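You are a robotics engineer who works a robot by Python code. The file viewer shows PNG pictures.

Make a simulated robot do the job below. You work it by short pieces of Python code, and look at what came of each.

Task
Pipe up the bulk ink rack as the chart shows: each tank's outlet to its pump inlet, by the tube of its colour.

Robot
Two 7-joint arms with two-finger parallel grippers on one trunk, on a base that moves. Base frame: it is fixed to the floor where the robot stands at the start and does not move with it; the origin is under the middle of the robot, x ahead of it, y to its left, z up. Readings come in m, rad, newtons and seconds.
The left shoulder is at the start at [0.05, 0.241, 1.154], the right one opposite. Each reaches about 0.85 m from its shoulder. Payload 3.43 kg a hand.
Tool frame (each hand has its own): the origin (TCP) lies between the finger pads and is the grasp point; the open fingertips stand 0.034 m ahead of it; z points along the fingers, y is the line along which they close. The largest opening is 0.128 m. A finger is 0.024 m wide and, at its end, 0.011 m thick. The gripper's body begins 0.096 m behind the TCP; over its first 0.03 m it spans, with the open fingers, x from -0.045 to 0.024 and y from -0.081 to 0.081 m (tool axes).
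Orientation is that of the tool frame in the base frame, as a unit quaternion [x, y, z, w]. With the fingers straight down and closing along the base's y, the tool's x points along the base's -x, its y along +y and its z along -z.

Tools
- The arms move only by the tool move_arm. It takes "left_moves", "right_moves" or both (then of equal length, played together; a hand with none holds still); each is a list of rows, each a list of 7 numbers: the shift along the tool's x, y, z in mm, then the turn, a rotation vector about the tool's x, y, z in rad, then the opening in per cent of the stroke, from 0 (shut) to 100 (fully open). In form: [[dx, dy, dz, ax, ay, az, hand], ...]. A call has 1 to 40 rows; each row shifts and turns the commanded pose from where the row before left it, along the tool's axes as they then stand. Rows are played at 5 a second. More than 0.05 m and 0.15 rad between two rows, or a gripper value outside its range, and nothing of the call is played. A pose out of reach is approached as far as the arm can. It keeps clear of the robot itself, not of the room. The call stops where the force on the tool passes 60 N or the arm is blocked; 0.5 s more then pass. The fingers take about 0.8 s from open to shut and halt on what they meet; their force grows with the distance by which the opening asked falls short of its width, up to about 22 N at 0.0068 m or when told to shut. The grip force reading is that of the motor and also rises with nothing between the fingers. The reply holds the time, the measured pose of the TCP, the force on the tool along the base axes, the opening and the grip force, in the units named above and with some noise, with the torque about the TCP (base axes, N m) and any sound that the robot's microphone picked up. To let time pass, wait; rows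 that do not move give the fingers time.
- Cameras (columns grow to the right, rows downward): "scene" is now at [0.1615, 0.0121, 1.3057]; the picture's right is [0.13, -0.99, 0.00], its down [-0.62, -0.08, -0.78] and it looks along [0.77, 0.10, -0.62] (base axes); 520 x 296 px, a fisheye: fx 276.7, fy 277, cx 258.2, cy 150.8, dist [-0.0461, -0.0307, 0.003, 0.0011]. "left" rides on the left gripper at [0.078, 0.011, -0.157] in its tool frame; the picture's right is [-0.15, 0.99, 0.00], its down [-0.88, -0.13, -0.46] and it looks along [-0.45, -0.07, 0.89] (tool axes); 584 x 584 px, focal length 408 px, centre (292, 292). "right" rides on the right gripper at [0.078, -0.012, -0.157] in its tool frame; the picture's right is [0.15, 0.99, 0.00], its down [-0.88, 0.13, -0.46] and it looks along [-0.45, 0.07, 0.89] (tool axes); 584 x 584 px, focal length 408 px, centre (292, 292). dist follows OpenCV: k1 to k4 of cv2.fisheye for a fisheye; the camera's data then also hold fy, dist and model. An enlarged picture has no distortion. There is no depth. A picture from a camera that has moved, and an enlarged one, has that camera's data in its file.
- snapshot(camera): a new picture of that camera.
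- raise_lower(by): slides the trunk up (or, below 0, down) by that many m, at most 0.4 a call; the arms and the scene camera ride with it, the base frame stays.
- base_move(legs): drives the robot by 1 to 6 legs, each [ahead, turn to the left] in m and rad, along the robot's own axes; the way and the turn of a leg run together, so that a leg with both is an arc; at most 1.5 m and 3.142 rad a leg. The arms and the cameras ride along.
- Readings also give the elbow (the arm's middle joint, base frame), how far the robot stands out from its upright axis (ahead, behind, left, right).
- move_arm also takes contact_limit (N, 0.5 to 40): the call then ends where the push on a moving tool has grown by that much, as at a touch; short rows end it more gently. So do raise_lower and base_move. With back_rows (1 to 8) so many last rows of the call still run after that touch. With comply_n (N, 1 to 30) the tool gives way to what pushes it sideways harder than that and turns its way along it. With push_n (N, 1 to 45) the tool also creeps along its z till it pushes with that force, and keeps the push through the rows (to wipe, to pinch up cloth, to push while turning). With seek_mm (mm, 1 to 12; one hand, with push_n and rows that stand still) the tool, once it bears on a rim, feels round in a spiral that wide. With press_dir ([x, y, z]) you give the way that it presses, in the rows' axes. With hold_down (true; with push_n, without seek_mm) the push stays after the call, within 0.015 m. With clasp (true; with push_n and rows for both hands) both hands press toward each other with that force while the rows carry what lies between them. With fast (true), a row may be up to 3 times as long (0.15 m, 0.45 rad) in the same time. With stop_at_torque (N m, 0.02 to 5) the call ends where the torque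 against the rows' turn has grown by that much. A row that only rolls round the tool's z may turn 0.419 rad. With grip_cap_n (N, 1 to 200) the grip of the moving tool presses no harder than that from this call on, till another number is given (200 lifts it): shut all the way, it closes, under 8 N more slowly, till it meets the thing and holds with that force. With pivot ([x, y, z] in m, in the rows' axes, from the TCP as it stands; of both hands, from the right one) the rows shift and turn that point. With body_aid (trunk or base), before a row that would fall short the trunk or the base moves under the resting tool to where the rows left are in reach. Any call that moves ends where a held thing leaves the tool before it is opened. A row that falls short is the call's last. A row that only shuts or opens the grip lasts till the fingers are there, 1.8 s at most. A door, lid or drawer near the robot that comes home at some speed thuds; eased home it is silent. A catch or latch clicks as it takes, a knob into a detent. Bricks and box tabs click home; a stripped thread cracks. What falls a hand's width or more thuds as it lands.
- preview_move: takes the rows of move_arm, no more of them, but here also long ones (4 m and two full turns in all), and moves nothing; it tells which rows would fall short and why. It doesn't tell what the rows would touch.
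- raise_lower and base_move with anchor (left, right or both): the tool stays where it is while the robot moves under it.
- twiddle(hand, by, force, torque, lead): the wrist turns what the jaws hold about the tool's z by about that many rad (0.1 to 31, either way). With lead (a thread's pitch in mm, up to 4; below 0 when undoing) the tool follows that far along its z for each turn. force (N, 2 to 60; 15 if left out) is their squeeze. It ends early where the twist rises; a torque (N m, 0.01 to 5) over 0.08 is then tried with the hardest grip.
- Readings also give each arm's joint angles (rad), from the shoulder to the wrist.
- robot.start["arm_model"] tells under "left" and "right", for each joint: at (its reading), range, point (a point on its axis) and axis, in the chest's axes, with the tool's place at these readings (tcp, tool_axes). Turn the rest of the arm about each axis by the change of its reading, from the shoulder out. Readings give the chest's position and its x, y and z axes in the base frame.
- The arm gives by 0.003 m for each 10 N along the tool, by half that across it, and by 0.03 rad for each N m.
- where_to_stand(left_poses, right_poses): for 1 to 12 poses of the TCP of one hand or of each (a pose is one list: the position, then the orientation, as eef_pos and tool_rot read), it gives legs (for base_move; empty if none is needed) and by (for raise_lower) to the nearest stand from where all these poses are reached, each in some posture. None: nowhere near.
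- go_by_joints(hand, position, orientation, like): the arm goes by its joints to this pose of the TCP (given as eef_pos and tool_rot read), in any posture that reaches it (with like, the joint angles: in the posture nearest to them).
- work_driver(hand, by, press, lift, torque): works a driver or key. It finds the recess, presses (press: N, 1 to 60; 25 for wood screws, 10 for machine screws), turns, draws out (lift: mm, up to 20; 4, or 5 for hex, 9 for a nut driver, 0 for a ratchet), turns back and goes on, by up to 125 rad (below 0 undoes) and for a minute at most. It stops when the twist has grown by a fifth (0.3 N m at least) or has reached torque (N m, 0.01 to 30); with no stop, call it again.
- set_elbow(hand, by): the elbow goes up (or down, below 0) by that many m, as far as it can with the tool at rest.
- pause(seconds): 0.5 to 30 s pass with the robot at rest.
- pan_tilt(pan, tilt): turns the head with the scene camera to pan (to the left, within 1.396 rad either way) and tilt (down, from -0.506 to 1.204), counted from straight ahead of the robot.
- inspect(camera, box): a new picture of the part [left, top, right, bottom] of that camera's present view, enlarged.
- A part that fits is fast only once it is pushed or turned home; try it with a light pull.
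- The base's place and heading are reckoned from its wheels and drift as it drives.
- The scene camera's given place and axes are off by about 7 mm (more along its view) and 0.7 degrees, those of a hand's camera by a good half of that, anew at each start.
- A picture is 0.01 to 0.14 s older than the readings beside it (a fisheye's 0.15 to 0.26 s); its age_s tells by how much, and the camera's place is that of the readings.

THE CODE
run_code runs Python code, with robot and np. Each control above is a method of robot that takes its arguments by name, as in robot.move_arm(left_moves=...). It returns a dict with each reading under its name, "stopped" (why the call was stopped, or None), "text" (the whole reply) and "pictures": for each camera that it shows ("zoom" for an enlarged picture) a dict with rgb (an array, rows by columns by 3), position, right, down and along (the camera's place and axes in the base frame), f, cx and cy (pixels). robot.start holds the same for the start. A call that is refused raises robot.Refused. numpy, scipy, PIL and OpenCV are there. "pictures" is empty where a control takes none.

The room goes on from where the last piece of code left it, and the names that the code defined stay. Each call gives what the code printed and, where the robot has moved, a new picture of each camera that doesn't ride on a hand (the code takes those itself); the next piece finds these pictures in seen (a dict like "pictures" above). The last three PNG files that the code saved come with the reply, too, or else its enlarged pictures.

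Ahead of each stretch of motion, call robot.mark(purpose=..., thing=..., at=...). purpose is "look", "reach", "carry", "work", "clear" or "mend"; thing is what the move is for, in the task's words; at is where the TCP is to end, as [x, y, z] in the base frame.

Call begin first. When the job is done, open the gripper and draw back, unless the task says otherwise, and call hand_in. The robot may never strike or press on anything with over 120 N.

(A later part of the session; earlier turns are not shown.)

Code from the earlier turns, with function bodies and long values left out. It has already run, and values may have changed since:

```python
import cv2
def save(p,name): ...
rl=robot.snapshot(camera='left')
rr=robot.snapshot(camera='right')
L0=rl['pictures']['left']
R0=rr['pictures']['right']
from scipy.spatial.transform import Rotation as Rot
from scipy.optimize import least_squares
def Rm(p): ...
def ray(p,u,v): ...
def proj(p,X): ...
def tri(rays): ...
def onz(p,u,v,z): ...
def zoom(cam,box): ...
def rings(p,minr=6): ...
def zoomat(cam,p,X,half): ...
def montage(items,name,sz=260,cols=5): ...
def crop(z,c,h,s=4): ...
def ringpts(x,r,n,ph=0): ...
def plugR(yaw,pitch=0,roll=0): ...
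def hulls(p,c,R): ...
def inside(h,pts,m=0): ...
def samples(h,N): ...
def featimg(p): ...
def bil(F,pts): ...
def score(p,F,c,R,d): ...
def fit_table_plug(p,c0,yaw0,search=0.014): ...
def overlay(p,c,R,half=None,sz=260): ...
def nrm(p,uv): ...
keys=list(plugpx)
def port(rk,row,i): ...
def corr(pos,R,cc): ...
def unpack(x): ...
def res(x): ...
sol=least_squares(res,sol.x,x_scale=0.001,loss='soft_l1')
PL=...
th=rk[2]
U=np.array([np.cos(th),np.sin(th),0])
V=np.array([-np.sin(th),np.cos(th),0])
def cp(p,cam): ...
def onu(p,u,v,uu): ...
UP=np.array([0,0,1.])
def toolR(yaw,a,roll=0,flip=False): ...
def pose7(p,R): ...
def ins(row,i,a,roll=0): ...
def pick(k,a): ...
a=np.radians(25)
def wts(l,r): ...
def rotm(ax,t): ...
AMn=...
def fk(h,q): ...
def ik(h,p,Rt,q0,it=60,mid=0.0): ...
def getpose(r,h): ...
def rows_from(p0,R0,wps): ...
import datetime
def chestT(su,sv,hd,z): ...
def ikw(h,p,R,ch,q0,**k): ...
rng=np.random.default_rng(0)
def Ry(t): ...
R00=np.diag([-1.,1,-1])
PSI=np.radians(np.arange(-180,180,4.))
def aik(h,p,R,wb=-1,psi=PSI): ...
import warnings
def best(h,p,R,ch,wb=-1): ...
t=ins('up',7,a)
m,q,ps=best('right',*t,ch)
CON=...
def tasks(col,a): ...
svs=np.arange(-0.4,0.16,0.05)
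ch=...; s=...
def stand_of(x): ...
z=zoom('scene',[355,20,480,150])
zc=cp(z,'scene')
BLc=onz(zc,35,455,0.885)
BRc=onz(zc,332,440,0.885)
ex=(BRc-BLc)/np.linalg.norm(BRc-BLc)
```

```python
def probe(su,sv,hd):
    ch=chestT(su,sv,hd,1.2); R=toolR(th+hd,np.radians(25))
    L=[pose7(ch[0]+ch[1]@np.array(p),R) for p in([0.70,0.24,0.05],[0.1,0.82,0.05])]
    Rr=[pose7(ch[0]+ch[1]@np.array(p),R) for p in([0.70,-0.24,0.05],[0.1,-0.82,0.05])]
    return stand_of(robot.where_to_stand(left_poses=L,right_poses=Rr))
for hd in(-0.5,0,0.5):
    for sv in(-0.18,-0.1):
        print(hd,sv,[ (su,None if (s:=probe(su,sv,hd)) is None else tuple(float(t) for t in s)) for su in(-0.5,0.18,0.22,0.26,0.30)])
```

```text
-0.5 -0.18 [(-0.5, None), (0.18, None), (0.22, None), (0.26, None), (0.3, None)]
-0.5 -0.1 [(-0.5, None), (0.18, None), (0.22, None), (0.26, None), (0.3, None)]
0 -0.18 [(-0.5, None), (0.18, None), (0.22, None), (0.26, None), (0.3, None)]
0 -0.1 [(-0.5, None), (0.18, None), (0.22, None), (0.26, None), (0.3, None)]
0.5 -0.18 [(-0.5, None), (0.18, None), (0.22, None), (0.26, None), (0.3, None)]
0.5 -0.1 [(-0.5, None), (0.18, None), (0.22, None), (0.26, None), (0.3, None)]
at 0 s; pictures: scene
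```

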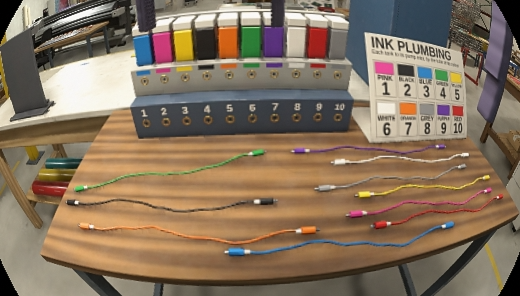

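```python
def probe(su,sv,hd):
    ch=chestT(su,sv,hd,1.2); R=toolR(th+hd,np.radians(25))
    L=[pose7(ch[0]+ch[1]@np.array(p),R) for p in([0.66,0.24,0.0],[0.3,0.68,0.0])]
    Rr=[pose7(ch[0]+ch[1]@np.array(p),R) for p in([0.66,-0.24,0.0],[0.3,-0.68,0.0])]
    return stand_of(robot.where_to_stand(left_poses=L,right_poses=Rr))
for hd in(-0.6,0,0.6):
    for sv in(-0.17,):
        print(hd,sv,[ (su,None if (s:=probe(su,sv,hd)) is None else tuple(float(t) for t in s)) for su in(-0.5,0.18,0.22,0.26,0.30,0.34)])
```

```text
-0.6 -0.17 [(-0.5, (-0.349, -0.234, -0.451, 0.0)), (0.18, None), (0.22, None), (0.26, None), (0.3, None), (0.34, None)]
0 -0.17 [(-0.5, (-0.335, -0.161, -0.189, 0.0)), (0.18, (0.209, -0.112, 0.073, 0.0)), (0.22, None), (0.26, None), (0.3, None), (0.34, None)]
0.6 -0.17 [(-0.5, (-0.307, -0.013, 0.334, 0.0)), (0.18, None), (0.22, None), (0.26, None), (0.3, None), (0.34, None)]
at 0 s; pictures: scene
```

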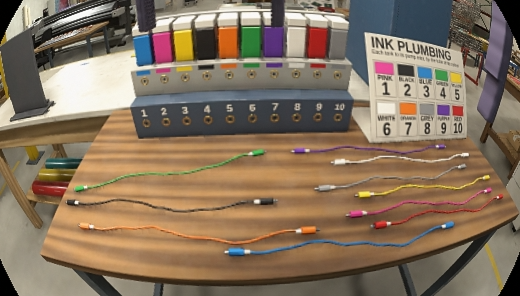

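```python
for hd in(-0.6,-0.35,0.45,0.7):
    for sv in(-0.17,0.0):
        print(hd,sv,[ (su,None if (s:=probe(su,sv,hd)) is None else tuple(float(t) for t in s)) for su in(0.0,0.06,0.1,0.14,0.18,0.22)])
```

```text
-0.6 -0.17 [(0.0, (0.107, -0.245, -0.451, 0.0)), (0.06, (0.167, -0.333, -0.451, 0.0)), (0.1, (0.181, -0.259, -0.189, 0.0)), (0.14, None), (0.18, None), (0.22, None)]
-0.6 0.0 [(0.0, (0.135, -0.098, -0.451, 0.0)), (0.06, (0.135, -0.098, -0.451, 0.0)), (0.1, (0.135, -0.098, -0.451, 0.0)), (0.14, None), (0.18, None), (0.22, None)]
-0.35 -0.17 [(0.0, (0.181, -0.259, -0.189, 0.0)), (0.06, (0.195, -0.186, -0.189, 0.0)), (0.1, (0.195, -0.186, -0.189, 0.0)), (0.14, (0.195, -0.186, -0.189, 0.0)), (0.18, None), (0.22, None)]
-0.35 0.0 [(0.0, (0.149, -0.024, -0.189, 0.0)), (0.06, (0.149, -0.024, -0.451, 0.0)), (0.1, (0.149, -0.024, -0.189, 0.0)), (0.14, (0.149, -0.024, -0.451, 0.0)), (0.18, None), (0.22, None)]
0.45 -0.17 [(0.0, (0.135, -0.098, 0.335, 0.0)), (0.06, (0.135, -0.098, 0.335, 0.0)), (0.1, (0.223, -0.039, 0.073, 0.0)), (0.14, (0.209, -0.112, 0.073, 0.0)), (0.18, None), (0.22, None)]
0.45 0.0 [(0.0, (0.164, 0.049, 0.334, 0.0)), (0.06, (0.164, 0.049, 0.334, 0.0)), (0.1, (0.164, 0.049, 0.334, 0.0)), (0.14, (0.164, 0.049, 0.334, 0.0)), (0.18, None), (0.22, None)]
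0.7 -0.17 [(0.0, (0.135, -0.098, 0.858, 0.0)), (0.06, (0.149, -0.024, 0.335, 0.0)), (0.1, (0.135, -0.098, 0.858, 0.0)), (0.14, (0.135, -0.098, 0.858, 0.0)), (0.18, None), (0.22, None)]
0.7 0.0 [(0.0, (0.104, 0.137, 0.859, 0.0)), (0.06, (0.09, 0.063, 0.858, 0.0)), (0.1, (0.178, 0.123, 0.334, 0.0)), (0.14, None), (0.18, None), (0.22, None)]
at 0 s; pictures: scene
```

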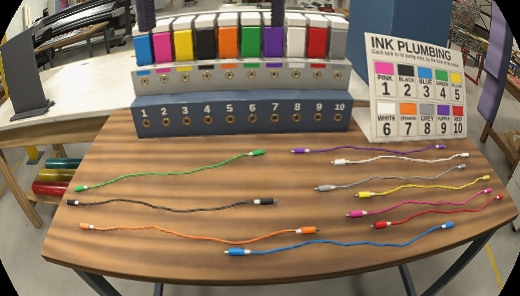

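```python
def prt(col):
    u,l=CON[col]; return ((('up',u),('low',l)) if u<l else (('low',l),('up',u)))
svs=np.arange(-0.25,0.06,0.05); print(svs.round(2))
for col in CON:
    print(col)
    for hd in(-0.45,-0.3,-0.15,0,0.15,0.3,0.45):
        s=''
        for ad in(18,25,32):
            a=np.radians(ad)
            for sv in svs:
                ch=chestT(0.17,sv,hd,1.153); pL,pR=prt(col)
                m1=min(best('left',*pick(col+'L',a),ch)[0],best('right',*pick(col+'R',a),ch)[0])
                m2=min(best('left',*ins(*pL,a),ch)[0],best('right',*ins(*pR,a),ch)[0])
                m3=min(max(best('left',*ins(*pL,a,r),ch)[0] for r in(0,-0.4)),max(best('right',*ins(*pR,a,r),ch)[0] for r in(0,0.4)))
                s+=('P' if m1>0.1 else '.')+('I' if m2>0.1 else 'i' if m3>0.1 else '.')+' '
            s+='| '
        print('  %5.2f'%hd,s)
```

```text
[-0.25 -0.2  -0.15 -0.1  -0.05 -0.    0.05]
blue
  -0.45 .. .. .. .. .. P. P. | .. .. .. .. P. P. P. | .. .. .. P. P. P. P. | 
  -0.30 .. .. .. .. P. P. Pi | .. .. .. P. P. P. Pi | .. .. .. .. P. Pi Pi | 
  -0.15 .. .. .. .. .. .i Pi | .. .. .. .. .i .i PI | .. .. .. .. .i .i .I | 
   0.00 .. .. .. .i .i .I .I | .. .. .. .i .i .I .I | .. .. .. .i .i .I .I | 
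   0.15 .. .. .i .i .I .I .I | .. .. .i .i .I .I .I | .. .. .i .i .I .I .I | 
   0.30 .. .. .i .I .I .I .I | .. .i .i .I .I .I .I | .. .i .i .I .I .I .I | 
   0.45 .. .. .. .. .. .. .. | .. .. .. .I .I .I .I | .. .I .I .I .I .I .I | 
pink
  -0.45 P. P. P. P. P. P. .. | P. P. P. P. P. .. .. | P. P. P. P. .. .. .. | 
  -0.30 P. P. P. P. P. .. .. | P. P. P. P. .. .. .. | P. P. P. .. .. .. .. | 
  -0.15 P. P. P. P. .. .. .. | P. P. P. .. .. .. .i | P. P. .. .. .. .. .i | 
   0.00 P. P. .. .. .. .. .i | P. .. .. .. .. .i .i | .. .. .. .. .. .i .i | 
   0.15 .. .. .. .. .i .i .I | .. .. .. .. .i .i .I | .. .. .. .. .i .I .I | 
   0.30 .. .. .. .i .i .I .I | .. .. .. .i .i .I .I | .. .. .i .i .I .I .I | 
   0.45 .. .. .i .i .I .I .I | .. .. .i .i .I .I .I | .. .i .i .I .I .I .I | 
yellow
  -0.45 P. P. P. P. .. .i .i | P. P. P. P. .. .i .i | P. P. P. .. .i .i .I | 
  -0.30 P. P. P. .. .i .i .I | P. P. .. .i .i .I .I | P. P. .. .i .i .I .I | 
  -0.15 .. .. .i .i .I .I .I | .. .. .i .i .I .I .I | .. .. .i .i .I .I .I | 
   0.00 .. .i .i .I .I .I .I | .. .i .i .I .I .I .I | .. .i .i .I .I .I .I | 
   0.15 .i .i .I .I .I .I .I | .i .i .I .I .I .I .I | .i .I .I .I .I .I .I | 
   0.30 .i .I .I .I .I .I .i | .i .I .I .I .I .I .I | .I .I .I .I .I .I .I | 
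   0.45 .. .. .. .. .. .. .. | .. .I .I .I .I .i .i | .I .I .I .I .I .I .i | 
black
  -0.45 .. .. .. .. .. .. .. | .. .. .. .. .. .. .. | .. .. .. .. .. .. .. | 
  -0.30 .. .. .. .. .. .. .. | .. .. .. .. .. .. .i | .. .. .. .. .. .i .i | 
  -0.15 .. .. .. .. .. Pi Pi | .. .. .. .. .i .i PI | .. .. .. .. .i .i .I | 
   0.00 .. .. .. .i .i .I .I | .. .. .. .i .i .I .I | .. .. .i .i .I .I .I | 
   0.15 .. .. .i .i .I .I .I | .. .. .i .I .I .I .I | .. .i .i .I .I .I .I | 
   0.30 .. .i Pi PI PI PI PI | .. .i PI PI PI PI PI | .i .i .I PI PI PI PI | 
   0.45 Pi Pi PI PI PI PI PI | .i Pi PI PI PI PI PI | .i .I PI PI PI PI PI | 
orange
  -0.45 .. .. .. .i .i .I .I | .. .. .. .i .i .I .I | .. .. .i .i .I .I .I | 
  -0.30 .. .. .i .i .I .I .I | .. .i .i .I .I .I .I | .. .i .i .I .I .I .I | 
  -0.15 .i .i .I .I .I .I .I | .i .i .I .I .I .I .I | .i .i .I .I .I .I .I | 
   0.00 .i PI PI .I .I .I .I | .i .I .I .I .I .I .I | .I .I .I .I .I .I .I | 
   0.15 PI PI PI PI PI PI .i | .I PI PI PI PI .I .i | .I .I PI PI PI .I .I | 
   0.30 PI PI PI PI Pi .i .. | PI PI PI PI PI .i .i | .I PI PI PI PI .I .i | 
   0.45 P. P. P. P. .. .. .. | PI PI PI Pi Pi .. .. | PI PI PI PI Pi .i .. | 
green
  -0.45 .. .. .. .. .. .. .. | .. .. .. .. .. .i .i | .. .. .. .. .i .i .I | 
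  -0.30 .. .. .. .. .i .i Pi | .. .. .. .i .i .I .I | .. .. .. .i .i .I .I | 
  -0.15 .. .. .i .i .i PI PI | .. .. .i .i .I PI .I | .. .. .i .I .I .I .I | 
   0.00 .. .i .i PI PI PI PI | .. .i .I .I PI PI PI | .i .i .I .I PI PI .I | 
   0.15 .i .i PI PI PI PI PI | .i .I .I PI PI PI PI | .i .I .I PI PI PI PI | 
   0.30 .i PI PI PI PI PI PI | .I PI PI PI PI PI PI | .I .I PI PI PI PI PI | 
   0.45 PI PI PI PI PI Pi Pi | .I PI PI PI PI PI Pi | .I PI PI PI PI PI Pi | 
purple
  -0.45 .. .i .i PI .I .I .I | .i .i .I PI .I .I .I | .i .i .I PI PI .I .I | 
  -0.30 Pi PI PI PI PI PI .I | Pi PI PI PI PI .I .I | PI PI PI PI .I .I .I | 
  -0.15 PI PI PI PI .I .I .i | PI PI PI PI .I .I .I | PI PI PI .I .I .I .I | 
   0.00 PI PI PI .I .I .i .i | PI PI PI .I .I .I .i | PI PI .I .I .I .I .i | 
   0.15 PI PI .I .i .i .i .. | PI .I .I .I .i .i .. | PI .I .I .I .I .i .i | 
   0.30 .I .i .i .i .. .. .. | .I .I .I .i .i .. .. | .I .I .I .i .i .. .. | 
   0.45 .. .. .. .. .. .. .. | .I .i .i .. .. .. .. | .I .I .i .i .. .. .. | 
white
  -0.45 .. .. .. .. .. .. .. | .. .. .. Pi Pi .I .I | .. .. .i Pi .I .I .I | 
  -0.30 .. P. Pi Pi .I .I .I | P. Pi Pi PI .I .I .I | P. Pi PI .I .I .I .I | 
  -0.15 Pi Pi PI .I .I .I .I | Pi Pi PI .I .I .I .I | Pi PI .I .I .I .I .I | 
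   0.00 Pi PI .I .I .I .I .I | PI .I .I .I .I .I .I | PI .I .I .I .I .I .I | 
   0.15 PI .I .I .I .I .I .i | .I .I .I .I .I .I .i | .I .I .I .I .I .I .I | 
   0.30 .I .I .I .I .I .i .. | .I .I .I .I .I .i .i | .I .I .I .I .I .i .i | 
   0.45 .I .I .I .i .i .. .. | .I .I .I .I .i .. .. | .I .I .I .I .i .i .. | 
red
  -0.45 Pi Pi PI PI PI .I .i | Pi PI PI PI .I .I .I | Pi PI PI .I .I .I .I | 
  -0.30 PI PI PI PI .I .i .i | PI PI PI .I .I .I .i | PI PI .I .I .I .I .i | 
  -0.15 PI PI PI .I .i .i .. | PI PI .I .I .I .i .i | PI .I .I .I .I .i .i | 
   0.00 PI PI .I .i .i .. .. | .I .I .I .i .i .. .. | .I .I .I .I .i .i .. | 
   0.15 .I .i .i .. .. .. .. | .I .I .i .i .. .. .. | .I .I .I .i .. .. .. | 
   0.30 .i .. .. .. .. .. .. | .I .i .. .. .. .. .. | .I .i .i .. .. .. .. | 
   0.45 .. .. .. .. .. .. .. | .i .. .. .. .. .. .. | .i .. .. .. .. .. .. | 
grey
  -0.45 P. P. P. P. P. P. .. | P. Pi Pi PI PI .I .I | Pi Pi PI PI .I .I .I | 
  -0.30 Pi Pi PI PI .I .I .I | Pi PI PI .I .I .I .I | PI PI .I .I .I .I .I | 
  -0.15 .I .I .I .I .I .I .i | .I .I .I .I .I .I .i | .I .I .I .I .I .I .I | 
   0.00 .I .I .I .I .I .i .i | .I .I .I .I .I .i .i | .I .I .I .I .I .I .i | 
   0.15 PI .I .I .I .i .i .. | PI .I .I .I .i .i .. | .I .I .I .I .i .i .. | 
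   0.30 PI .I .i .i .. .. .. | .I .I .I .i .i .. .. | .I .I .I .i .i .. .. | 
   0.45 .I .i .i .. .. .. .. | .I .i .i .. .. .. .. | .I .I .i .i .. .. .. |
at 0 s; pictures: none, as the robot has not moved
```

```python
svs=np.arange(-0.25,0.06,0.05); print(svs.round(2))
for col in CON:
    print(col)
    for hd in(-0.45,-0.3,-0.15,0,0.15,0.3,0.45):
        s=''
        for ad in(20,28):
            a=np.radians(ad)
            for sv in svs:
                ch=chestT(0.17,sv,hd,1.153); pL,pR=prt(col)
                m1=min(best('left',*pick(col+'L',a),ch,1)[0],best('right',*pick(col+'R',a),ch,1)[0])
                m2=min(best('left',*ins(*pL,a),ch,1)[0],best('right',*ins(*pR,a),ch,1)[0])
                m3=min(max(best('left',*ins(*pL,a,r),ch,1)[0] for r in(0,-0.4)),max(best('right',*ins(*pR,a,r),ch,1)[0] for r in(0,0.4)))
                s+=('P' if m1>0.1 else '.')+('I' if m2>0.1 else 'i' if m3>0.1 else '.')+' '
            s+='| '
        print('  %5.2f'%hd,s)
```

```text
[-0.25 -0.2  -0.15 -0.1  -0.05 -0.    0.05]
blue
  -0.45 .. .. .. .. P. P. P. | .. .. .. .. P. P. P. | 
  -0.30 .. .. .. .. P. P. Pi | .. .. .. P. P. P. Pi | 
  -0.15 .. .. .. .. .. .i Pi | .. .. .. .. .i .i PI | 
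   0.00 .. .. .. .i .i .I .I | .. .. .. .i .i .I .I | 
   0.15 .. .. .i .i .I .I .I | .. .. .i .i .I .I .I | 
   0.30 .. .. .. .I .I .I .I | .. .. .i .I .I .I .I | 
   0.45 .. .. .. .. .. .. .. | .. .. .. .I .I .I .I | 
pink
  -0.45 P. P. P. P. P. P. .. | P. P. P. P. P. .. .. | 
  -0.30 P. P. P. P. .. .. .. | P. P. P. P. .. .. .. | 
  -0.15 P. P. P. .. .. .. .. | P. P. P. .. .. .. .i | 
   0.00 P. P. .. .. .. .i .i | P. P. .. .. .. .i .i | 
   0.15 .. .. .. .. .i .i .I | .. .. .. .. .i .i .I | 
   0.30 .. .. .. .i .i .I .I | .. .. .. .i .I .I .I | 
   0.45 .. .. .i .i .I .I .I | .. .. .i .i .I .I .I | 
yellow
  -0.45 P. P. P. P. P. .i .i | P. P. P. P. .. .i .i | 
  -0.30 P. P. P. P. .i .i .I | P. P. P. .i .i .I .I | 
  -0.15 P. P. Pi .i .I .I .I | P. P. .i .i .I .I .I | 
   0.00 P. Pi .i .I .I .I .I | P. .i .i .I .I .I .I | 
   0.15 Pi .i .I .I .I .I .I | .i .i .I .I .I .I .I | 
   0.30 .. .I .I .I .I .I .I | .I .I .I .I .I .I .I | 
   0.45 .. .. .. .. .. .. .. | .. .I .I .I .I .I .i | 
black
  -0.45 .. .. .. .. .. .. .. | .. .. .. .. .. .. .. | 
  -0.30 .. .. .. .. .. .. .i | .. .. .. .. .. .i .i | 
  -0.15 .. .. .. .. P. Pi Pi | .. .. .. .. Pi Pi PI | 
   0.00 .. .. .. Pi Pi PI PI | .. .. .. Pi Pi PI PI | 
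   0.15 .. .. Pi Pi PI PI PI | .. .i Pi PI PI PI PI | 
   0.30 .. Pi Pi PI PI PI PI | .i Pi PI PI PI PI PI | 
   0.45 P. Pi PI PI PI PI PI | Pi PI PI PI PI PI PI | 
orange
  -0.45 .. .. .. .i .i .I .I | .. .. .i .i .I .I .I | 
  -0.30 .. .i .i .I .I .I .I | .. .i .i .I .I .I .I | 
  -0.15 .i .i .I .I .I .I .I | .i .i .I .I .I .I .I | 
   0.00 .i PI PI .I .I .I .I | .I .I .I .I .I .I .I | 
   0.15 PI PI PI PI PI PI .i | .I PI PI PI PI PI PI | 
   0.30 PI PI PI PI Pi .i .. | PI PI PI PI PI Pi .i | 
   0.45 P. P. P. P. .. .. .. | PI PI PI PI Pi .. .. | 
green
  -0.45 .. .. .. .. .. .. .. | .. .. .. .. .. .i .i | 
  -0.30 .. .. .. .. .i .i PI | .. .. .. .i .i .I .I | 
  -0.15 .. .. .i .i .I PI PI | .. .. .i .i .I PI PI | 
   0.00 .. .i .i PI PI PI PI | .i .i .I .I PI PI PI | 
   0.15 .i .i PI PI PI PI PI | .i .I .I PI PI PI PI | 
   0.30 .i PI PI PI PI PI PI | .I .I PI PI PI PI PI | 
   0.45 PI PI PI PI PI Pi Pi | .I PI PI PI PI PI Pi | 
purple
  -0.45 P. Pi Pi PI .I .I .I | Pi Pi PI PI PI .I .I | 
  -0.30 Pi PI PI PI PI .I .I | Pi PI PI PI PI .I .I | 
  -0.15 PI PI PI PI .I .I .i | PI PI PI PI .I .I .I | 
   0.00 PI PI PI .I .I .i .i | PI PI .I .I .I .I .i | 
   0.15 PI PI .I .I .i .i .. | PI .I .I .I .I .i .. | 
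   0.30 .I .I .i .i .. .. .. | .I .I .I .i .i .. .. | 
   0.45 .. .. .. .. .. .. .. | .I .i .i .. .. .. .. | 
white
  -0.45 P. P. P. P. .. .. .. | P. P. P. Pi .i .I .I | 
  -0.30 P. P. Pi Pi .I .I .I | P. Pi Pi .I .I .I .I | 
  -0.15 Pi Pi PI .I .I .I .I | Pi PI .I .I .I .I .I | 
   0.00 Pi PI .I .I .I .I .I | PI .I .I .I .I .I .I | 
   0.15 PI .I .I .I .I .I .i | .I .I .I .I .I .I .i | 
   0.30 .I .I .I .I .I .i .i | .I .I .I .I .I .i .i | 
   0.45 .I .I .I .i .i .. .. | .I .I .I .I .i .i .. | 
red
  -0.45 Pi Pi PI PI .I .I .i | Pi PI PI PI .I .I .I | 
  -0.30 PI PI PI .I .I .i .i | PI PI PI .I .I .I .i | 
  -0.15 PI PI .I .I .i .i .. | PI PI .I .I .I .i .i | 
   0.00 PI .I .I .i .i .. .. | .I .I .I .I .i .. .. | 
   0.15 .I .I .i .i .. .. .. | .I .I .i .i .. .. .. | 
   0.30 .i .i .. .. .. .. .. | .I .i .i .. .. .. .. | 
   0.45 .. .. .. .. .. .. .. | .i .. .. .. .. .. .. | 
grey
  -0.45 P. P. P. P. P. P. P. | Pi Pi PI PI PI PI .I | 
  -0.30 Pi Pi PI PI PI PI .I | Pi PI PI PI PI .I .I | 
  -0.15 PI PI PI PI .I .I .i | PI PI PI PI .I .I .I | 
   0.00 PI PI PI .I .I .i .i | PI PI PI .I .I .i .i | 
   0.15 PI PI .I .I .i .i .. | PI .I .I .I .i .i .. | 
   0.30 PI .I .i .i .. .. .. | .I .I .I .i .i .. .. | 
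   0.45 .I .i .i .. .. .. .. | .I .I .i .. .. .. .. |
at 0 s; pictures: none, as the robot has not moved
```

```python
def toolpts(r,h,pts):
    p,R=getpose(r,h); return p+np.array(pts)@R.T
ims=[]
FZ={}
for h,r_,P_ in(('left',rl,L0),('right',rr,R0)):
    for sg in(-1,1):
        X=toolpts(robot.start,h,[[0,sg*0.066,0.02]])[0]; u,v=proj(P_,X); z=zoom(h,[u-60,v-60,u+60,v+60]); FZ[(h,sg)]=z
        im=np.asarray(z['rgb']).astype(np.uint8).copy(); im=np.clip(255*(im/255.)**0.6,0,255).astype(np.uint8)
        q=proj(cp(z,h),toolpts(robot.start,h,[[.012,sg*.064,0],[.012,sg*.064,.034],[-.012,sg*.064,.034],[-.012,sg*.064,0]]))
        cv2.polylines(im,[np.round(q).astype(np.int32)],True,(0,255,255),1,cv2.LINE_AA)
        q=proj(cp(z,h),toolpts(robot.start,h,[[.012,sg*.064,0.034],[.012,sg*.075,.034],[.012,sg*.075,0]]))
        cv2.polylines(im,[np.round(q).astype(np.int32)],False,(255,255,0),1,cv2.LINE_AA)
        ims.append((h+str(sg),im))
montage(ims,'a.png',584,2)
```

```text
at 0 s; pictures: a.png
```

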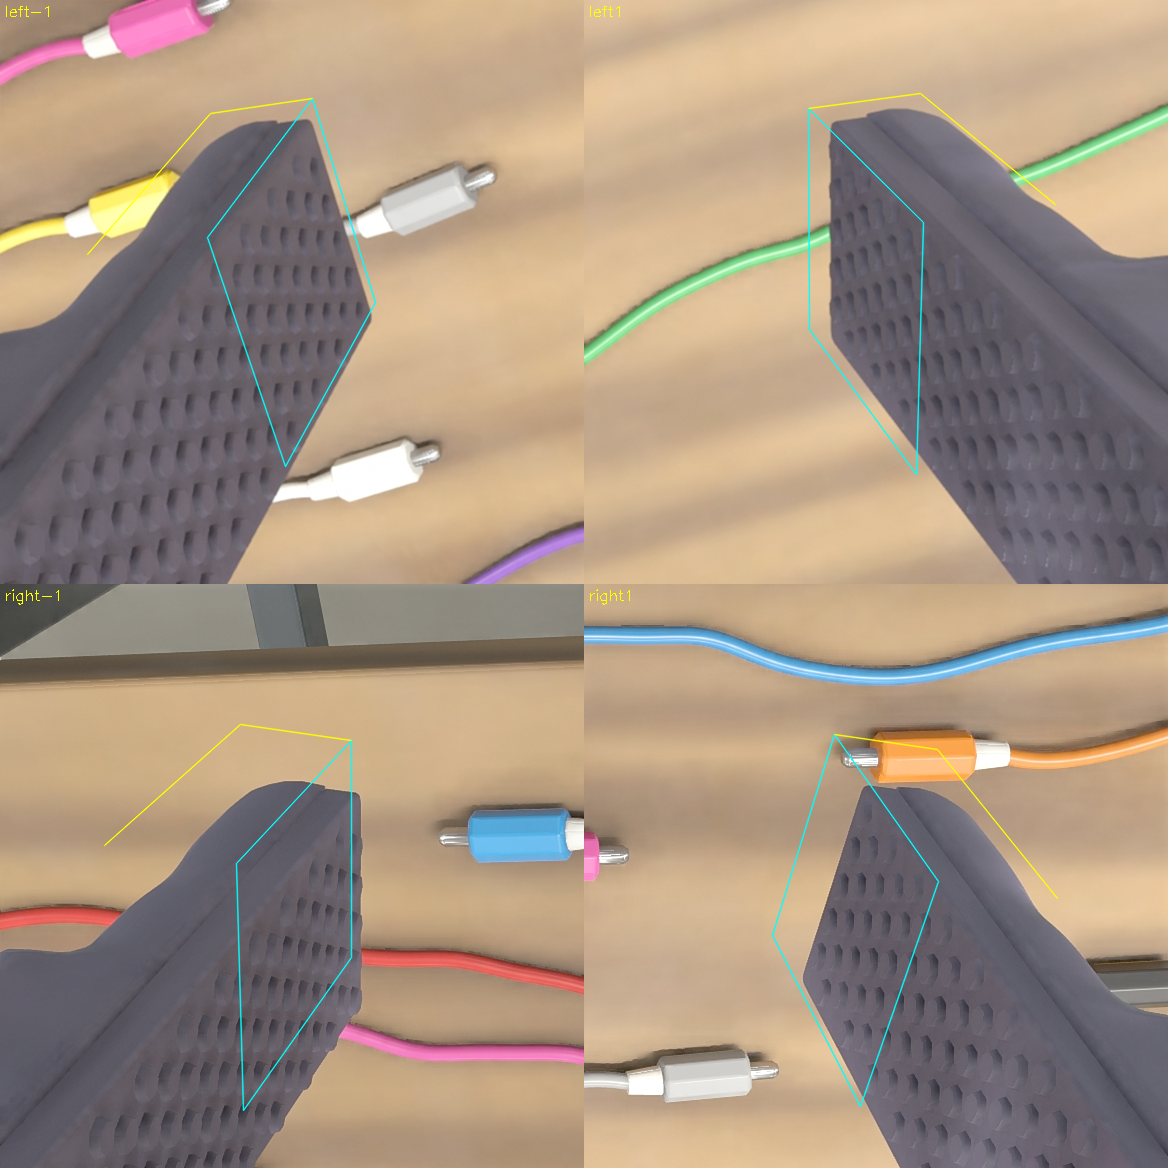

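```python
for h in('left','right'):
    A=[]
    for _ in range(6):
        x=robot.snapshot(camera=h); p=x['pictures'][h]
        A.append(np.r_[p['position'],p['right'],p['along']])
    print(x.keys(),x['text']); print(np.array(A))
x=robot.move_arm.__doc__; print(x)
print([m for m in dir(robot) if not m.startswith('_')])
```

```text
dict_keys(['stopped', 'text', 'taken', 'pictures']) taken
[[ 0.3525  0.1019  1.4289  0.1444  0.9895 -0.0002  0.4518 -0.0661 -0.8897]
 [ 0.3525  0.1019  1.4289  0.1444  0.9895 -0.0002  0.4518 -0.0661 -0.8897]
 [ 0.3525  0.1019  1.4289  0.1444  0.9895 -0.0002  0.4518 -0.0661 -0.8897]
 [ 0.3525  0.1019  1.4289  0.1444  0.9895 -0.0002  0.4518 -0.0661 -0.8897]
 [ 0.3525  0.1019  1.4289  0.1444  0.9895 -0.0002  0.4518 -0.0661 -0.8897]
 [ 0.3525  0.1019  1.4289  0.1444  0.9895 -0.0002  0.4518 -0.0661 -0.8897]]
dict_keys(['stopped', 'text', 'taken', 'pictures']) taken
[[ 0.2795 -0.2689  1.3968 -0.1461  0.9893 -0.0009  0.4519  0.0659 -0.8897]
 [ 0.2795 -0.2689  1.3968 -0.1461  0.9893 -0.0009  0.4519  0.0659 -0.8897]
 [ 0.2795 -0.2689  1.3968 -0.1461  0.9893 -0.0009  0.4519  0.0659 -0.8897]
 [ 0.2795 -0.2689  1.3968 -0.1461  0.9893 -0.0009  0.4519  0.0659 -0.8897]
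 [ 0.2795 -0.2689  1.3968 -0.1461  0.9893 -0.0009  0.4519  0.0659 -0.8897]
 [ 0.2795 -0.2689  1.3968 -0.1461  0.9893 -0.0009  0.4519  0.0659 -0.8897]]
None
['Refused', 'start']
at 0 s; pictures: none, as the robot has not moved
```

```python
def mount(h):
    sg=1 if h=='left' else -1
    r=np.array([-0.1453*sg,0.9894,0]); al=np.array([-0.45185,-0.0660*sg,0.8897]); r/=np.linalg.norm(r); al-=r*(al@r); al/=np.linalg.norm(al)
    return np.array([0.0782,0.0112*sg,-0.157]),np.array([r,np.cross(al,r),al])
def toolpose_from_cam(p,h):
    t,M=mount(h); R=Rot.from_matrix(Rm(p).T@M).as_matrix(); return np.array(p['position'])-R@t,R
for h,P_ in(('left',L0),('right',R0)):
    p,R=toolpose_from_cam(P_,h); p1,R1=getpose(robot.start,h); print(p,p1,Rot.from_matrix(R1.T@R).as_rotvec())
FC={('left',-1):[(311,120),(372,319)],('left',1):[(247,123),(248,341)],('right',-1):[(360,209),(360,424)],('right',1):[(280,202),(218,395)]}
def res2(x):
    r=list(res(x[:-3])); cc,_,_,_=unpack(x[:-3]); w,y,L=x[-3:]
    for (h,sg),pts in FC.items():
        t,M=mount(h); p2,R2=corr(t,M,cc[h])
        for sx,uv in zip((1,-1),pts):
            c=R2@(np.array([sx*w,sg*y,L])-p2); r+=list((c[:2]/c[2]-nrm(FZ[(h,sg)],uv))/0.0012)
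    r+=[(w-0.012)/0.0007,(y-0.064)/0.0005,(L-0.034)/0.0005]
    return np.array(r)
sol2=least_squares(res2,np.r_[sol.x,0.012,0.064,0.034],x_scale=0.001,loss='soft_l1'); cc,rk,zp,pl=unpack(sol2.x[:-3])
sd=np.sqrt(np.diag(np.linalg.inv(sol2.jac.T@sol2.jac)))
print(cc,'\n',rk,zp,sol2.x[-3:],'\n',sd[:27]); r=res2(sol2.x); print(np.sqrt(np.mean(r**2)),r[-38:].round(1))
PL={k:(np.r_[pl[i],zp],PL[k][1]) for i,k in enumerate(keys)}
th=rk[2]; U=np.array([np.cos(th),np.sin(th),0]); V=np.array([-np.sin(th),np.cos(th),0])
```

```text
[0.4307 0.0907 1.2719] [0.4318 0.0919 1.2716] [-0.0018  0.0001  0.0011]
[ 0.3577 -0.2578  1.2398] [ 0.3575 -0.2579  1.2403] [ 0.0029 -0.0021 -0.0008]
{'scene': array([ 0.0068,  0.0074,  0.0104,  0.0062,  0.0037, -0.0014]), 'left': array([-0.0017,  0.001 ,  0.002 ,  0.0051,  0.0001,  0.0011]), 'right': array([-0.0008, -0.0075,  0.0002,  0.0003, -0.0004,  0.0029])} 
 [ 0.7442  0.1216  0.1838  0.93    0.0559  0.0499  1.0297 -0.    ] 0.8870298491037072 [0.0117 0.0644 0.0339] 
 [0.0006 0.001  0.0016 0.0013 0.0011 0.0008 0.0004 0.0005 0.0018 0.0018 0.0015 0.0011 0.0003 0.0004 0.0018 0.0015 0.0014 0.0012 0.0015 0.0007 0.0015 0.0018
 0.0001 0.0005 0.0017 0.0001 0.0017]
0.46166334427154515 [ 1.7  1.8  1.5  0.9  0.5 -0.2 -0.8  0.5  0.5  1.3  0.   0.3 -0.3 -3.4  0.1  0.1 -0.1  0.8 -0.  -0.6 -0.6 -0.2 -0.   0.6  0.4  0.1  0.3  0.4  0.8  0.3 -0.6
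 -0.4 -0.7 -0.4  0.2 -0.5  0.8 -0.2]
at 0 s; pictures: none, as the robot has not moved
```

```python
A_T=np.radians(22); ZT=0.880; ZP=ZT+0.0065
ch0=(np.array([0,0,1.153]),np.eye(3))
pR=np.array([0.42,-0.22,1.20]); RR=toolR(-0.5,A_T)
q,el,mg,D=aik('right',pR-ch0[0],RR,1,np.array([1.2,1.5,1.8])); print(q,el,mg,D)
robot.mark(purpose='reach',thing='green tube',at=list(map(float,pR)))
r=robot.go_by_joints(hand='right',position=list(map(float,pR)),orientation=list(map(float,Rot.from_matrix(RR).as_quat())),like=list(map(float,q[1])))
print(r['text'])
```

```text
[[ 1.8165  0.6143 -0.9345  1.8452 -1.5642  2.3197 -1.4914]
 [ 2.0849  0.7193 -1.288   1.8452 -1.4024  2.0782 -1.5175]
 [ 2.3997  0.7393 -1.6855  1.8452 -1.2495  1.843  -1.5809]] [[ 0.3018 -0.4067  0.0754]
 [ 0.2613 -0.431   0.1258]
 [ 0.2155 -0.4354  0.1772]] [-0.3126 -0.0711  0.1641] 0.4002594254201127
Traceback (most recent call last):
  File "code25", line 7, in <module>
    r=robot.go_by_joints(hand='right',position=list(map(float,pR)),orientation=list(map(float,Rot.from_matrix(RR).as_quat())),like=list(map(float,q[1])))
Refused: it found no way there; nothing moved
at 0 s; pictures: scene
```

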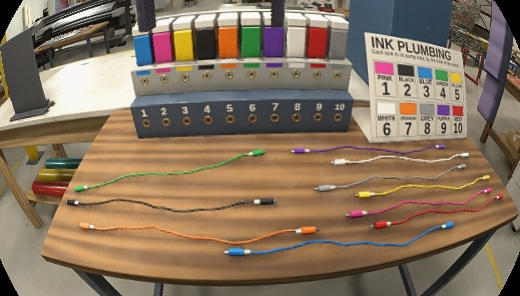

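```python
q0=AMn['right']['at']; pS=fk('right',q0)[0]
def dev(q1):
    P=np.array([fk('right',q0+(q1-q0)*s)[0] for s in np.linspace(0,1,15)]); e=P[-1]-P[0]
    t=np.clip((P-P[0])@e/(e@e),0,1); d=np.linalg.norm(P-P[0]-t[:,None]*e,axis=1).max()
    return d,min(P[0,2],P[-1,2])-P[:,2].min()
out=[]
for wb in(1,-1):
  for x in(0.4,0.5,0.6):
    for y in(-0.45,-0.3,-0.15):
      for z in(1.0,1.1,1.2):
        for yaw in(-1.2,-0.5):
            s=aik('right',np.array([x,y,z-1.153]),toolR(yaw,A_T),wb,np.arange(0.6,2.8,0.3))
            if s is None: continue
            for q,m in zip(s[0],s[2]):
                if m>0.1: out.append((wb,*dev(q),x,y,z,yaw,*q))
out=np.array(out)
for wb in(1,-1):
    o=out[out[:,0]==wb]; o=o[np.argsort(o[:,1]+2*np.maximum(0,o[:,2]-0.04))]; print(o[:10].round(2))
```

```text
[[ 1.    0.31  0.    0.4  -0.45  1.   -0.5   0.24  1.36  0.12  2.15 -1.9   1.79 -2.16]
 [ 1.    0.32  0.02  0.5  -0.45  1.2  -0.5   2.7   0.93 -2.36  1.43 -1.29  1.59 -2.36]
 [ 1.    0.33  0.    0.4  -0.3   1.   -0.5   1.67  1.18 -1.42  2.32 -1.76  1.74 -1.55]
 [ 1.    0.33  0.05  0.5  -0.45  1.2  -1.2   2.47  0.82 -2.13  1.29 -1.46  1.85 -1.68]
 [ 1.    0.34  0.    0.4  -0.15  1.   -0.5   1.94  0.62 -1.71  2.21 -1.62  1.64 -1.09]
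 [ 1.    0.34  0.    0.4  -0.15  1.   -0.5   2.49  0.4  -2.28  2.21 -1.35  1.1  -1.13]
 [ 1.    0.35  0.    0.4  -0.15  1.   -0.5   2.25  0.55 -2.02  2.21 -1.49  1.37 -1.09]
 [ 1.    0.35  0.01  0.4  -0.15  1.   -1.2   2.57  0.11 -2.44  1.98 -0.94  1.11 -0.74]
 [ 1.    0.35  0.    0.4  -0.15  1.1  -0.5   2.68  0.46 -2.19  2.07 -1.08  1.28 -1.39]
 [ 1.    0.35  0.01  0.4  -0.3   1.1  -0.5   2.04  1.11 -1.48  2.17 -1.5   1.86 -1.61]]
[[-1.    0.08  0.    0.4  -0.45  1.   -0.5   0.24  1.36  0.12  2.15  1.24 -1.79  0.98]
 [-1.    0.15  0.02  0.4  -0.15  1.1  -1.2   2.73  0.17 -2.37  1.85  2.36 -1.35  2.2 ]
 [-1.    0.15  0.01  0.4  -0.15  1.   -1.2   2.57  0.11 -2.44  1.98  2.2  -1.11  2.4 ]
 [-1.    0.15  0.01  0.4  -0.15  1.1  -0.5   2.68  0.46 -2.19  2.07  2.06 -1.28  1.76]
 [-1.    0.16  0.03  0.4  -0.15  1.2  -0.5   2.79  0.45 -2.11  1.83  2.22 -1.5   1.56]
 [-1.    0.16  0.04  0.4  -0.15  1.2  -1.2   2.82  0.18 -2.32  1.62  2.44 -1.61  2.04]
 [-1.    0.16  0.01  0.4  -0.45  1.   -1.2   1.79  1.38 -1.59  2.06  1.33 -1.83  1.81]
 [-1.    0.16  0.01  0.4  -0.15  1.1  -1.2   2.54  0.32 -2.14  1.85  2.16 -1.53  2.36]
 [-1.    0.17  0.03  0.4  -0.3   1.1  -1.2   2.63  0.77 -2.29  2.02  1.93 -1.63  2.14]
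 [-1.    0.17  0.    0.4  -0.15  1.   -0.5   2.49  0.4  -2.28  2.21  1.79 -1.1   2.01]]
at 0 s; pictures: none, as the robot has not moved
```

```python
def rng_psi(h,p,R,ch,wb):
    s=aik(h,ch[1].T@(p-ch[0]),ch[1].T@R,wb)
    if s is None: return 'out'
    q,el,mg,D=s; ok=(mg>0.08)&(PSI>0)
    if not ok.any(): return 'none D=%.3f'%D
    i=np.argmax(np.where(PSI>0.6,mg,-9)); return 'psi %.1f..%.1f best %.2f@%.1f D=%.3f q=%s'%(PSI[ok].min(),PSI[ok].max(),mg[i],PSI[i],D,q[i].round(1))
HD=dict(green=(.3,.3),black=(.3,.3),orange=(.3,.3),purple=(-.2,-.2),white=(-.2,-.2),grey=(-.2,-.2),red=(-.3,-.3),yellow=(-.3,.3),pink=(-.3,.45))
for col,(h1,h2) in HD.items():
    c1,c2=chestT(0.175,-0.14,h1,1.153),chestT(0.175,-0.14,h2,1.153); pL,pR_=prt(col)
    print(col)
    print('  R pick -1',rng_psi('right',*pick(col+'R',A_T),c1,-1)); print('  R pick +1',rng_psi('right',*pick(col+'R',A_T),c1,1))
    print('  R ins  -1',rng_psi('right',*ins(*pR_,A_T),c2,-1))
    print('  L pick +1',rng_psi('left',*pick(col+'L',A_T),c1,1)); print('  L ins  +1',rng_psi('left',*ins(*pL,A_T),c2,1))
```

```text
green
  R pick -1 psi 1.5..2.7 best 0.31@2.2 D=0.531 q=[ 1.9 -0.1 -2.1  1.2  2.  -1.5  2.7]
  R pick +1 psi 1.5..2.7 best 0.36@2.0 D=0.531 q=[ 1.8 -0.  -2.   1.2 -1.4  1.6 -0.4]
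  R ins  -1 psi 1.1..2.7 best 0.62@2.0 D=0.519 q=[ 2.   0.2 -1.9  1.2  1.7 -1.4  1.3]
  L pick +1 psi 1.4..2.2 best 0.45@2.0 D=0.465 q=[ 1.9  0.8 -2.1  1.5 -1.6  1.5 -0.9]
  L ins  +1 psi 0.4..2.6 best 0.70@1.7 D=0.492 q=[ 1.7  0.3 -1.7  1.4 -1.7  1.2 -2.3]
black
  R pick -1 psi 1.6..2.0 best 0.16@1.7 D=0.453 q=[ 1.6  0.  -1.7  1.6  1.7 -1.8 -2.8]
  R pick +1 psi 1.6..2.7 best 0.37@2.0 D=0.453 q=[ 1.9 -0.  -1.9  1.6 -1.2  1.6  0.2]
  R ins  -1 psi 0.8..2.7 best 0.20@1.7 D=0.593 q=[ 1.8 -0.2 -1.6  0.6  1.4 -1.6  1.1]
  L pick +1 psi 1.3..2.1 best 0.47@1.8 D=0.403 q=[ 1.9  1.  -2.   1.8 -1.8  1.5 -1. ]
  L ins  +1 psi 0.6..2.4 best 0.46@1.8 D=0.496 q=[ 1.8  0.5 -1.8  1.4 -1.6  1.1 -2.5]
orange
  R pick -1 psi 1.5..2.6 best 0.41@1.9 D=0.357 q=[ 1.8  0.1 -1.8  2.   1.9 -1.6 -2.6]
  R pick +1 psi 1.5..2.9 best 0.48@2.0 D=0.357 q=[ 1.9  0.1 -1.9  2.  -1.2  1.5  0.5]
  R ins  -1 psi 1.0..2.5 best 0.66@1.9 D=0.432 q=[ 1.9  0.5 -1.9  1.7  1.4 -1.3  1.6]
  L pick +1 psi 1.5..2.0 best 0.33@1.7 D=0.316 q=[ 1.8  1.1 -1.9  2.2 -1.8  1.7 -0.8]
  L ins  +1 psi 0.4..2.7 best 0.41@1.7 D=0.562 q=[ 1.8  0.  -1.6  0.9 -1.6  1.4 -2.5]
purple
  R pick -1 psi 1.2..2.3 best 0.52@2.0 D=0.508 q=[ 1.8  0.6 -2.   1.3  1.5 -1.5  2.1]
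  R pick +1 psi 1.2..2.3 best 0.52@2.0 D=0.508 q=[ 1.8  0.6 -2.   1.3 -1.6  1.5 -1.1]
  R ins  -1 psi 0.5..2.7 best 0.52@1.6 D=0.497 q=[ 1.6  0.1 -1.6  1.4  1.3 -1.4  1.1]
  L pick +1 psi 1.6..2.6 best 0.40@2.2 D=0.524 q=[ 1.9  0.  -2.1  1.2 -1.2  1.6 -0.3]
  L ins  +1 psi 1.1..2.5 best 0.63@2.0 D=0.475 q=[ 2.1  0.5 -1.9  1.5 -1.5  1.3 -2. ]
white
  R pick -1 psi 1.1..2.2 best 0.53@1.9 D=0.493 q=[ 1.8  0.9 -2.   1.4  1.4 -1.5  1.9]
  R pick +1 psi 1.1..2.2 best 0.53@1.9 D=0.493 q=[ 1.8  0.9 -2.   1.4 -1.7  1.5 -1.2]
  R ins  -1 psi 0.9..2.5 best 0.19@1.7 D=0.578 q=[ 1.8 -0.2 -1.6  0.8  1.5 -1.4  0.8]
  L pick +1 psi 1.6..2.4 best 0.20@1.8 D=0.555 q=[ 1.7 -0.2 -1.8  1.  -1.4  1.8 -0.2]
  L ins  +1 psi 1.0..2.3 best 0.64@1.7 D=0.393 q=[ 1.8  0.8 -1.8  1.9 -1.8  1.4 -1.8]
grey
  R pick -1 psi 1.3..2.2 best 0.47@1.8 D=0.419 q=[ 1.8  1.  -2.   1.8  1.3 -1.5  2.1]
  R pick +1 psi 1.3..2.2 best 0.47@1.8 D=0.419 q=[ 1.8  1.  -2.   1.8 -1.8  1.5 -1. ]
  R ins  -1 psi 0.6..2.7 best 0.52@1.7 D=0.543 q=[ 1.8  0.1 -1.6  1.1  1.5 -1.4  0.8]
  L pick +1 psi 1.6..2.7 best 0.38@2.0 D=0.465 q=[ 1.8 -0.  -1.9  1.5 -1.2  1.6  0.2]
  L ins  +1 psi 1.0..2.6 best 0.69@1.9 D=0.443 q=[ 1.9  0.4 -1.9  1.7 -1.7  1.3 -1.7]
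red
  R pick -1 psi 1.3..1.8 best 0.43@1.7 D=0.369 q=[ 1.8  1.3 -1.9  2.   1.2 -1.6  1.9]
  R pick +1 psi 1.3..1.8 best 0.43@1.7 D=0.369 q=[ 1.8  1.3 -1.9  2.  -1.9  1.6 -1.2]
  R ins  -1 psi 0.2..2.7 best 0.52@1.6 D=0.504 q=[ 1.6  0.1 -1.6  1.3  1.3 -1.4  0.9]
  L pick +1 psi 1.5..2.2 best 0.17@1.7 D=0.474 q=[ 1.6 -0.2 -1.7  1.5 -1.4  1.8  0.5]
  L ins  +1 psi 1.1..2.6 best 0.63@2.0 D=0.506 q=[ 2.1  0.3 -1.9  1.3 -1.4  1.4 -1.9]
yellow
  R pick -1 psi 1.2..2.1 best 0.52@1.8 D=0.433 q=[ 1.9  1.  -2.   1.7  1.3 -1.5  1.9]
  R pick +1 psi 1.2..2.1 best 0.52@1.8 D=0.433 q=[ 1.9  1.  -2.   1.7 -1.8  1.5 -1.2]
  R ins  -1 psi 0.9..2.7 best 0.53@1.7 D=0.506 q=[ 1.7  0.1 -1.7  1.3  1.4 -1.5  1.5]
  L pick +1 psi 1.6..2.4 best 0.25@1.9 D=0.496 q=[ 1.7 -0.2 -1.8  1.4 -1.3  1.7  0.2]
  L ins  +1 psi 0.6..2.6 best 0.35@1.7 D=0.554 q=[ 1.8  0.2 -1.6  1.  -1.5  1.4 -2.7]
pink
  R pick -1 psi 1.3..2.0 best 0.43@1.7 D=0.374 q=[ 1.9  1.2 -2.   2.   1.3 -1.6  2.1]
  R pick +1 psi 1.3..2.0 best 0.43@1.7 D=0.374 q=[ 1.9  1.2 -2.   2.  -1.9  1.6 -1.1]
  R ins  -1 out
  L pick +1 psi 1.5..2.6 best 0.31@1.9 D=0.445 q=[ 1.8 -0.1 -1.8  1.6 -1.2  1.7  0.4]
  L ins  +1 psi 1.0..2.2 best 0.18@1.7 D=0.544 q=[ 1.7  0.3 -1.7  1.1 -1.6  1.2 -2.8]
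at 0 s; pictures: none, as the robot has not moved
```

```python
out=[]
for x in(0.5,0.58,0.66):
  for y in(-0.45,-0.3,-0.15):
    for z in(1.15,1.25,1.35):
      for yaw in(-0.9,-0.45,0,0.4):
        for tl in(50,65,80):
            s=aik('right',np.array([x,y,z-1.153]),toolR(yaw,np.radians(tl)),1,np.arange(0.9,2.8,0.3))
            if s is None: continue
            for q,m in zip(s[0],s[2]):
                if m>0.15 and q[1]<1.3: out.append((*dev(q),x,y,z,yaw,tl,*q))
out=np.array(out)
for tl in(50,65,80):
    o=out[out[:,6]==tl]; o=o[np.argsort(o[:,0]+2*np.maximum(0,o[:,1]-0.04))]; print(o[:8].round(2))
```

```text
[[ 0.26  0.    0.5  -0.45  1.35 -0.9  50.    2.7   0.77 -2.09  1.41 -1.76  1.8  -1.96]
 [ 0.28  0.    0.5  -0.45  1.35 -0.45 50.    2.77  0.99 -2.02  1.52 -1.66  1.61 -2.35]
 [ 0.29  0.    0.5  -0.45  1.35 -0.45 50.    2.39  1.02 -1.48  1.52 -1.88  1.81 -2.4 ]
 [ 0.3   0.01  0.5  -0.45  1.25 -0.45 50.    2.72  1.19 -2.1   1.84 -1.79  1.52 -2.19]
 [ 0.27  0.06  0.5  -0.45  1.25 -0.9  50.    2.65  0.93 -2.17  1.74 -1.83  1.73 -1.74]
 [ 0.32  0.01  0.5  -0.45  1.25 -0.45 50.    2.06  1.22 -1.3   1.84 -1.97  1.75 -2.26]
 [ 0.32  0.02  0.58 -0.45  1.25 -0.45 50.    2.67  0.94 -2.3   1.56 -1.69  1.26 -2.21]
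 [ 0.32  0.01  0.58 -0.45  1.35 -0.9  50.    2.61  0.53 -2.31  1.05 -1.6   1.55 -2.06]]
[[ 0.23  0.    0.5  -0.45  1.35 -0.9  65.    2.68  0.86 -2.07  1.68 -2.03  1.79 -1.83]
 [ 0.26  0.    0.5  -0.45  1.35 -0.45 65.    2.32  1.17 -1.43  1.8  -2.07  1.67 -2.29]
 [ 0.28  0.03  0.58 -0.45  1.35 -0.9  65.    2.65  0.62 -2.32  1.37 -1.89  1.5  -1.82]
 [ 0.29  0.02  0.58 -0.45  1.35 -0.9  65.    2.45  0.72 -1.96  1.37 -2.12  1.68 -1.9 ]
 [ 0.29  0.01  0.58 -0.45  1.35 -0.9  65.    2.2   0.76 -1.56  1.37 -2.38  1.83 -2.03]
 [ 0.3   0.01  0.5  -0.45  1.25 -0.45 65.    1.25  1.14 -0.42  2.08 -2.39  1.82 -2.35]
 [ 0.3   0.    0.58 -0.45  1.35 -0.45 65.    2.79  0.9  -2.31  1.55 -1.82  1.19 -2.18]
 [ 0.3   0.    0.58 -0.45  1.35 -0.45 65.    2.48  1.   -1.83  1.55 -2.01  1.39 -2.25]]
[[ 0.21  0.03  0.5  -0.45  1.35 -0.9  80.    2.62  0.94 -2.06  1.9  -2.34  1.8  -1.74]
 [ 0.23  0.    0.5  -0.45  1.35 -0.45 80.    2.11  1.29 -1.29  2.03 -2.33  1.53 -2.2 ]
 [ 0.23  0.    0.5  -0.45  1.35 -0.45 80.    1.52  1.14 -0.58  2.03 -2.49  1.7  -2.39]
 [ 0.25  0.    0.5  -0.45  1.15  0.4  80.   -0.73  1.25  1.06  1.92 -1.13  0.63  2.6 ]
 [ 0.26  0.03  0.58 -0.45  1.35 -0.9  80.    2.09  0.84 -1.52  1.6  -2.67  1.8  -1.96]
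 [ 0.27  0.    0.5  -0.3   1.35  0.   80.    1.56  1.01 -0.56  2.14 -2.22  1.6  -2.37]
 [ 0.27  0.    0.5  -0.45  1.15  0.   80.   -0.68  1.23  1.    2.23 -2.25  0.68 -2.54]
 [ 0.27  0.    0.58 -0.45  1.35 -0.45 80.    1.53  0.97 -0.67  1.79 -2.65  1.57 -2.44]]
at 0 s; pictures: none, as the robot has not moved
```

```python
fl=lambda v:[float(t) for t in v]
cands=[((0.45,-0.25,1.08),-0.6,22,1.7),((0.48,-0.3,1.1),-0.5,40,1.7),((0.55,-0.3,1.15),-0.3,60,1.7),((0.58,-0.25,1.2),0.2,75,1.6),((0.5,-0.45,1.3),-0.6,75,2.0)]
for p,yaw,tl,psi in cands:
    p=np.array(p); R=toolR(yaw,np.radians(tl)); q,el,mg,D=aik('right',p-ch0[0],R,1,np.array([psi])); print(p,yaw,tl,q,mg)
    if mg[0]<0.05: continue
    robot.mark(purpose='reach',thing='green tube',at=fl(p))
    try:
        r=robot.go_by_joints(hand='right',position=fl(p),orientation=fl(Rot.from_matrix(R).as_quat()),like=fl(q[0])); print(r['text']); break
    except robot.Refused as e: print('refused',e)
```

```text
[ 0.45 -0.25  1.08] -0.6 22 [[ 2.0907  0.8642 -1.6909  2.0119 -1.5316  1.7377 -1.4445]] [0.2694]
clock: 6.3
left_eef_pos: [0.432, 0.0919, 1.2715]
left_tool_rot: [-0.001, 1.0, -0.001, 0.0]
left_ft_force: [-0.9, 0.2, 0.2]
left_ft_torque: [0.04, 0.01, -0.03]
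left_opening: 0.128
left_finger_force: 0.1
left_joint angles: [2.358, 0.26, -1.642, 1.101, -0.916, 2.011, -2.176]
left_elbow: [0.2657, 0.303, 1.3703]
right_eef_pos: [0.45, -0.2501, 1.08]
right_tool_rot: [0.288, 0.938, -0.057, 0.183]
right_ft_force: [0.1, -0.5, 0.2]
right_ft_torque: [0.02, 0.0, 0.0]
right_opening: 0.128
right_finger_force: 0.1
right_joint angles: [2.126, 0.86, -1.733, 2.011, -1.518, 1.714, -1.449]
right_elbow: [0.2343, -0.4618, 1.2625]
trunk travel left (down, up): [-0.325, 0.076]
robot x, y, heading: [0.0014, 0.0041, -0.002]
stands out: [0.512, 0.28, 0.366, 0.526]
chest position: [-0.0005, -0.0001, 1.1526]
chest axes: [[1.0, 0.0, -0.0002], [0.0, 1.0, 0.0], [0.0002, 0.0, 1.0]]
head pan, tilt: [0.131, 0.674]
at 6 s; pictures: scene
```

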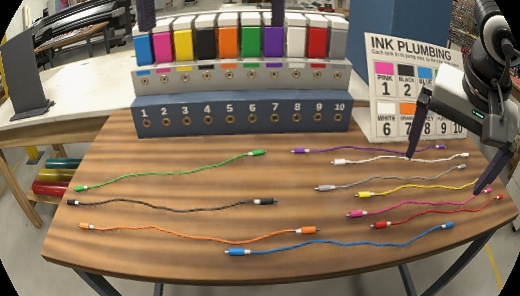

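```python
def snap(cam): return robot.snapshot(camera=cam)['pictures'][cam]
R1=snap('right'); save(R1,'a.png')
ims=[]; NEW=[]
for k in keys:
    c,y=PL[k]; Rc=cp(R1,'right')
    if (c-Rc['position'])@Rc['along']<0.05: continue
    u,v=proj(Rc,c)
    if not(25<u<560 and 25<v<400): continue
    z=zoomat('right',Rc,c,48); zc=cp(z,'right')
    c2,y2,s=fit_table_plug(zc,c.copy(),y,0.004); print(k,(c2-c)*1000,round(y2-y,3),round(s))
    ims.append((k,overlay(zc,c2,plugR(y2)))); NEW.append(('right',np.array(z['position']),Rm(z),k,nrm(z,proj(zc,c2)),1))
montage(ims,'b.png')
```

```text
blueR [-0.1766 -1.1733  0.    ] -0.003 70
purpleR [ 0.0611 -1.4866  0.    ] 0.007 56
whiteL [ 0.1341 -0.7786  0.    ] -0.0 58
whiteR [-0.2182 -1.341   0.    ] 0.003 38
greyR [-0.0723 -1.4459  0.    ] 0.001 34
yellowL [ 0.0959 -1.0864  0.    ] -0.004 65
yellowR [-0.1821 -1.3329  0.    ] 0.02 46
pinkL [-0.13   -0.8797  0.    ] 0.004 79
pinkR [ 4.9377 -5.1245  0.    ] -0.026 5
redL [-0.1768 -1.1789  0.    ] -0.003 82
redR [3.569  2.2177 0.    ] 0.169 5
at 6 s; pictures: a.png, b.png
```

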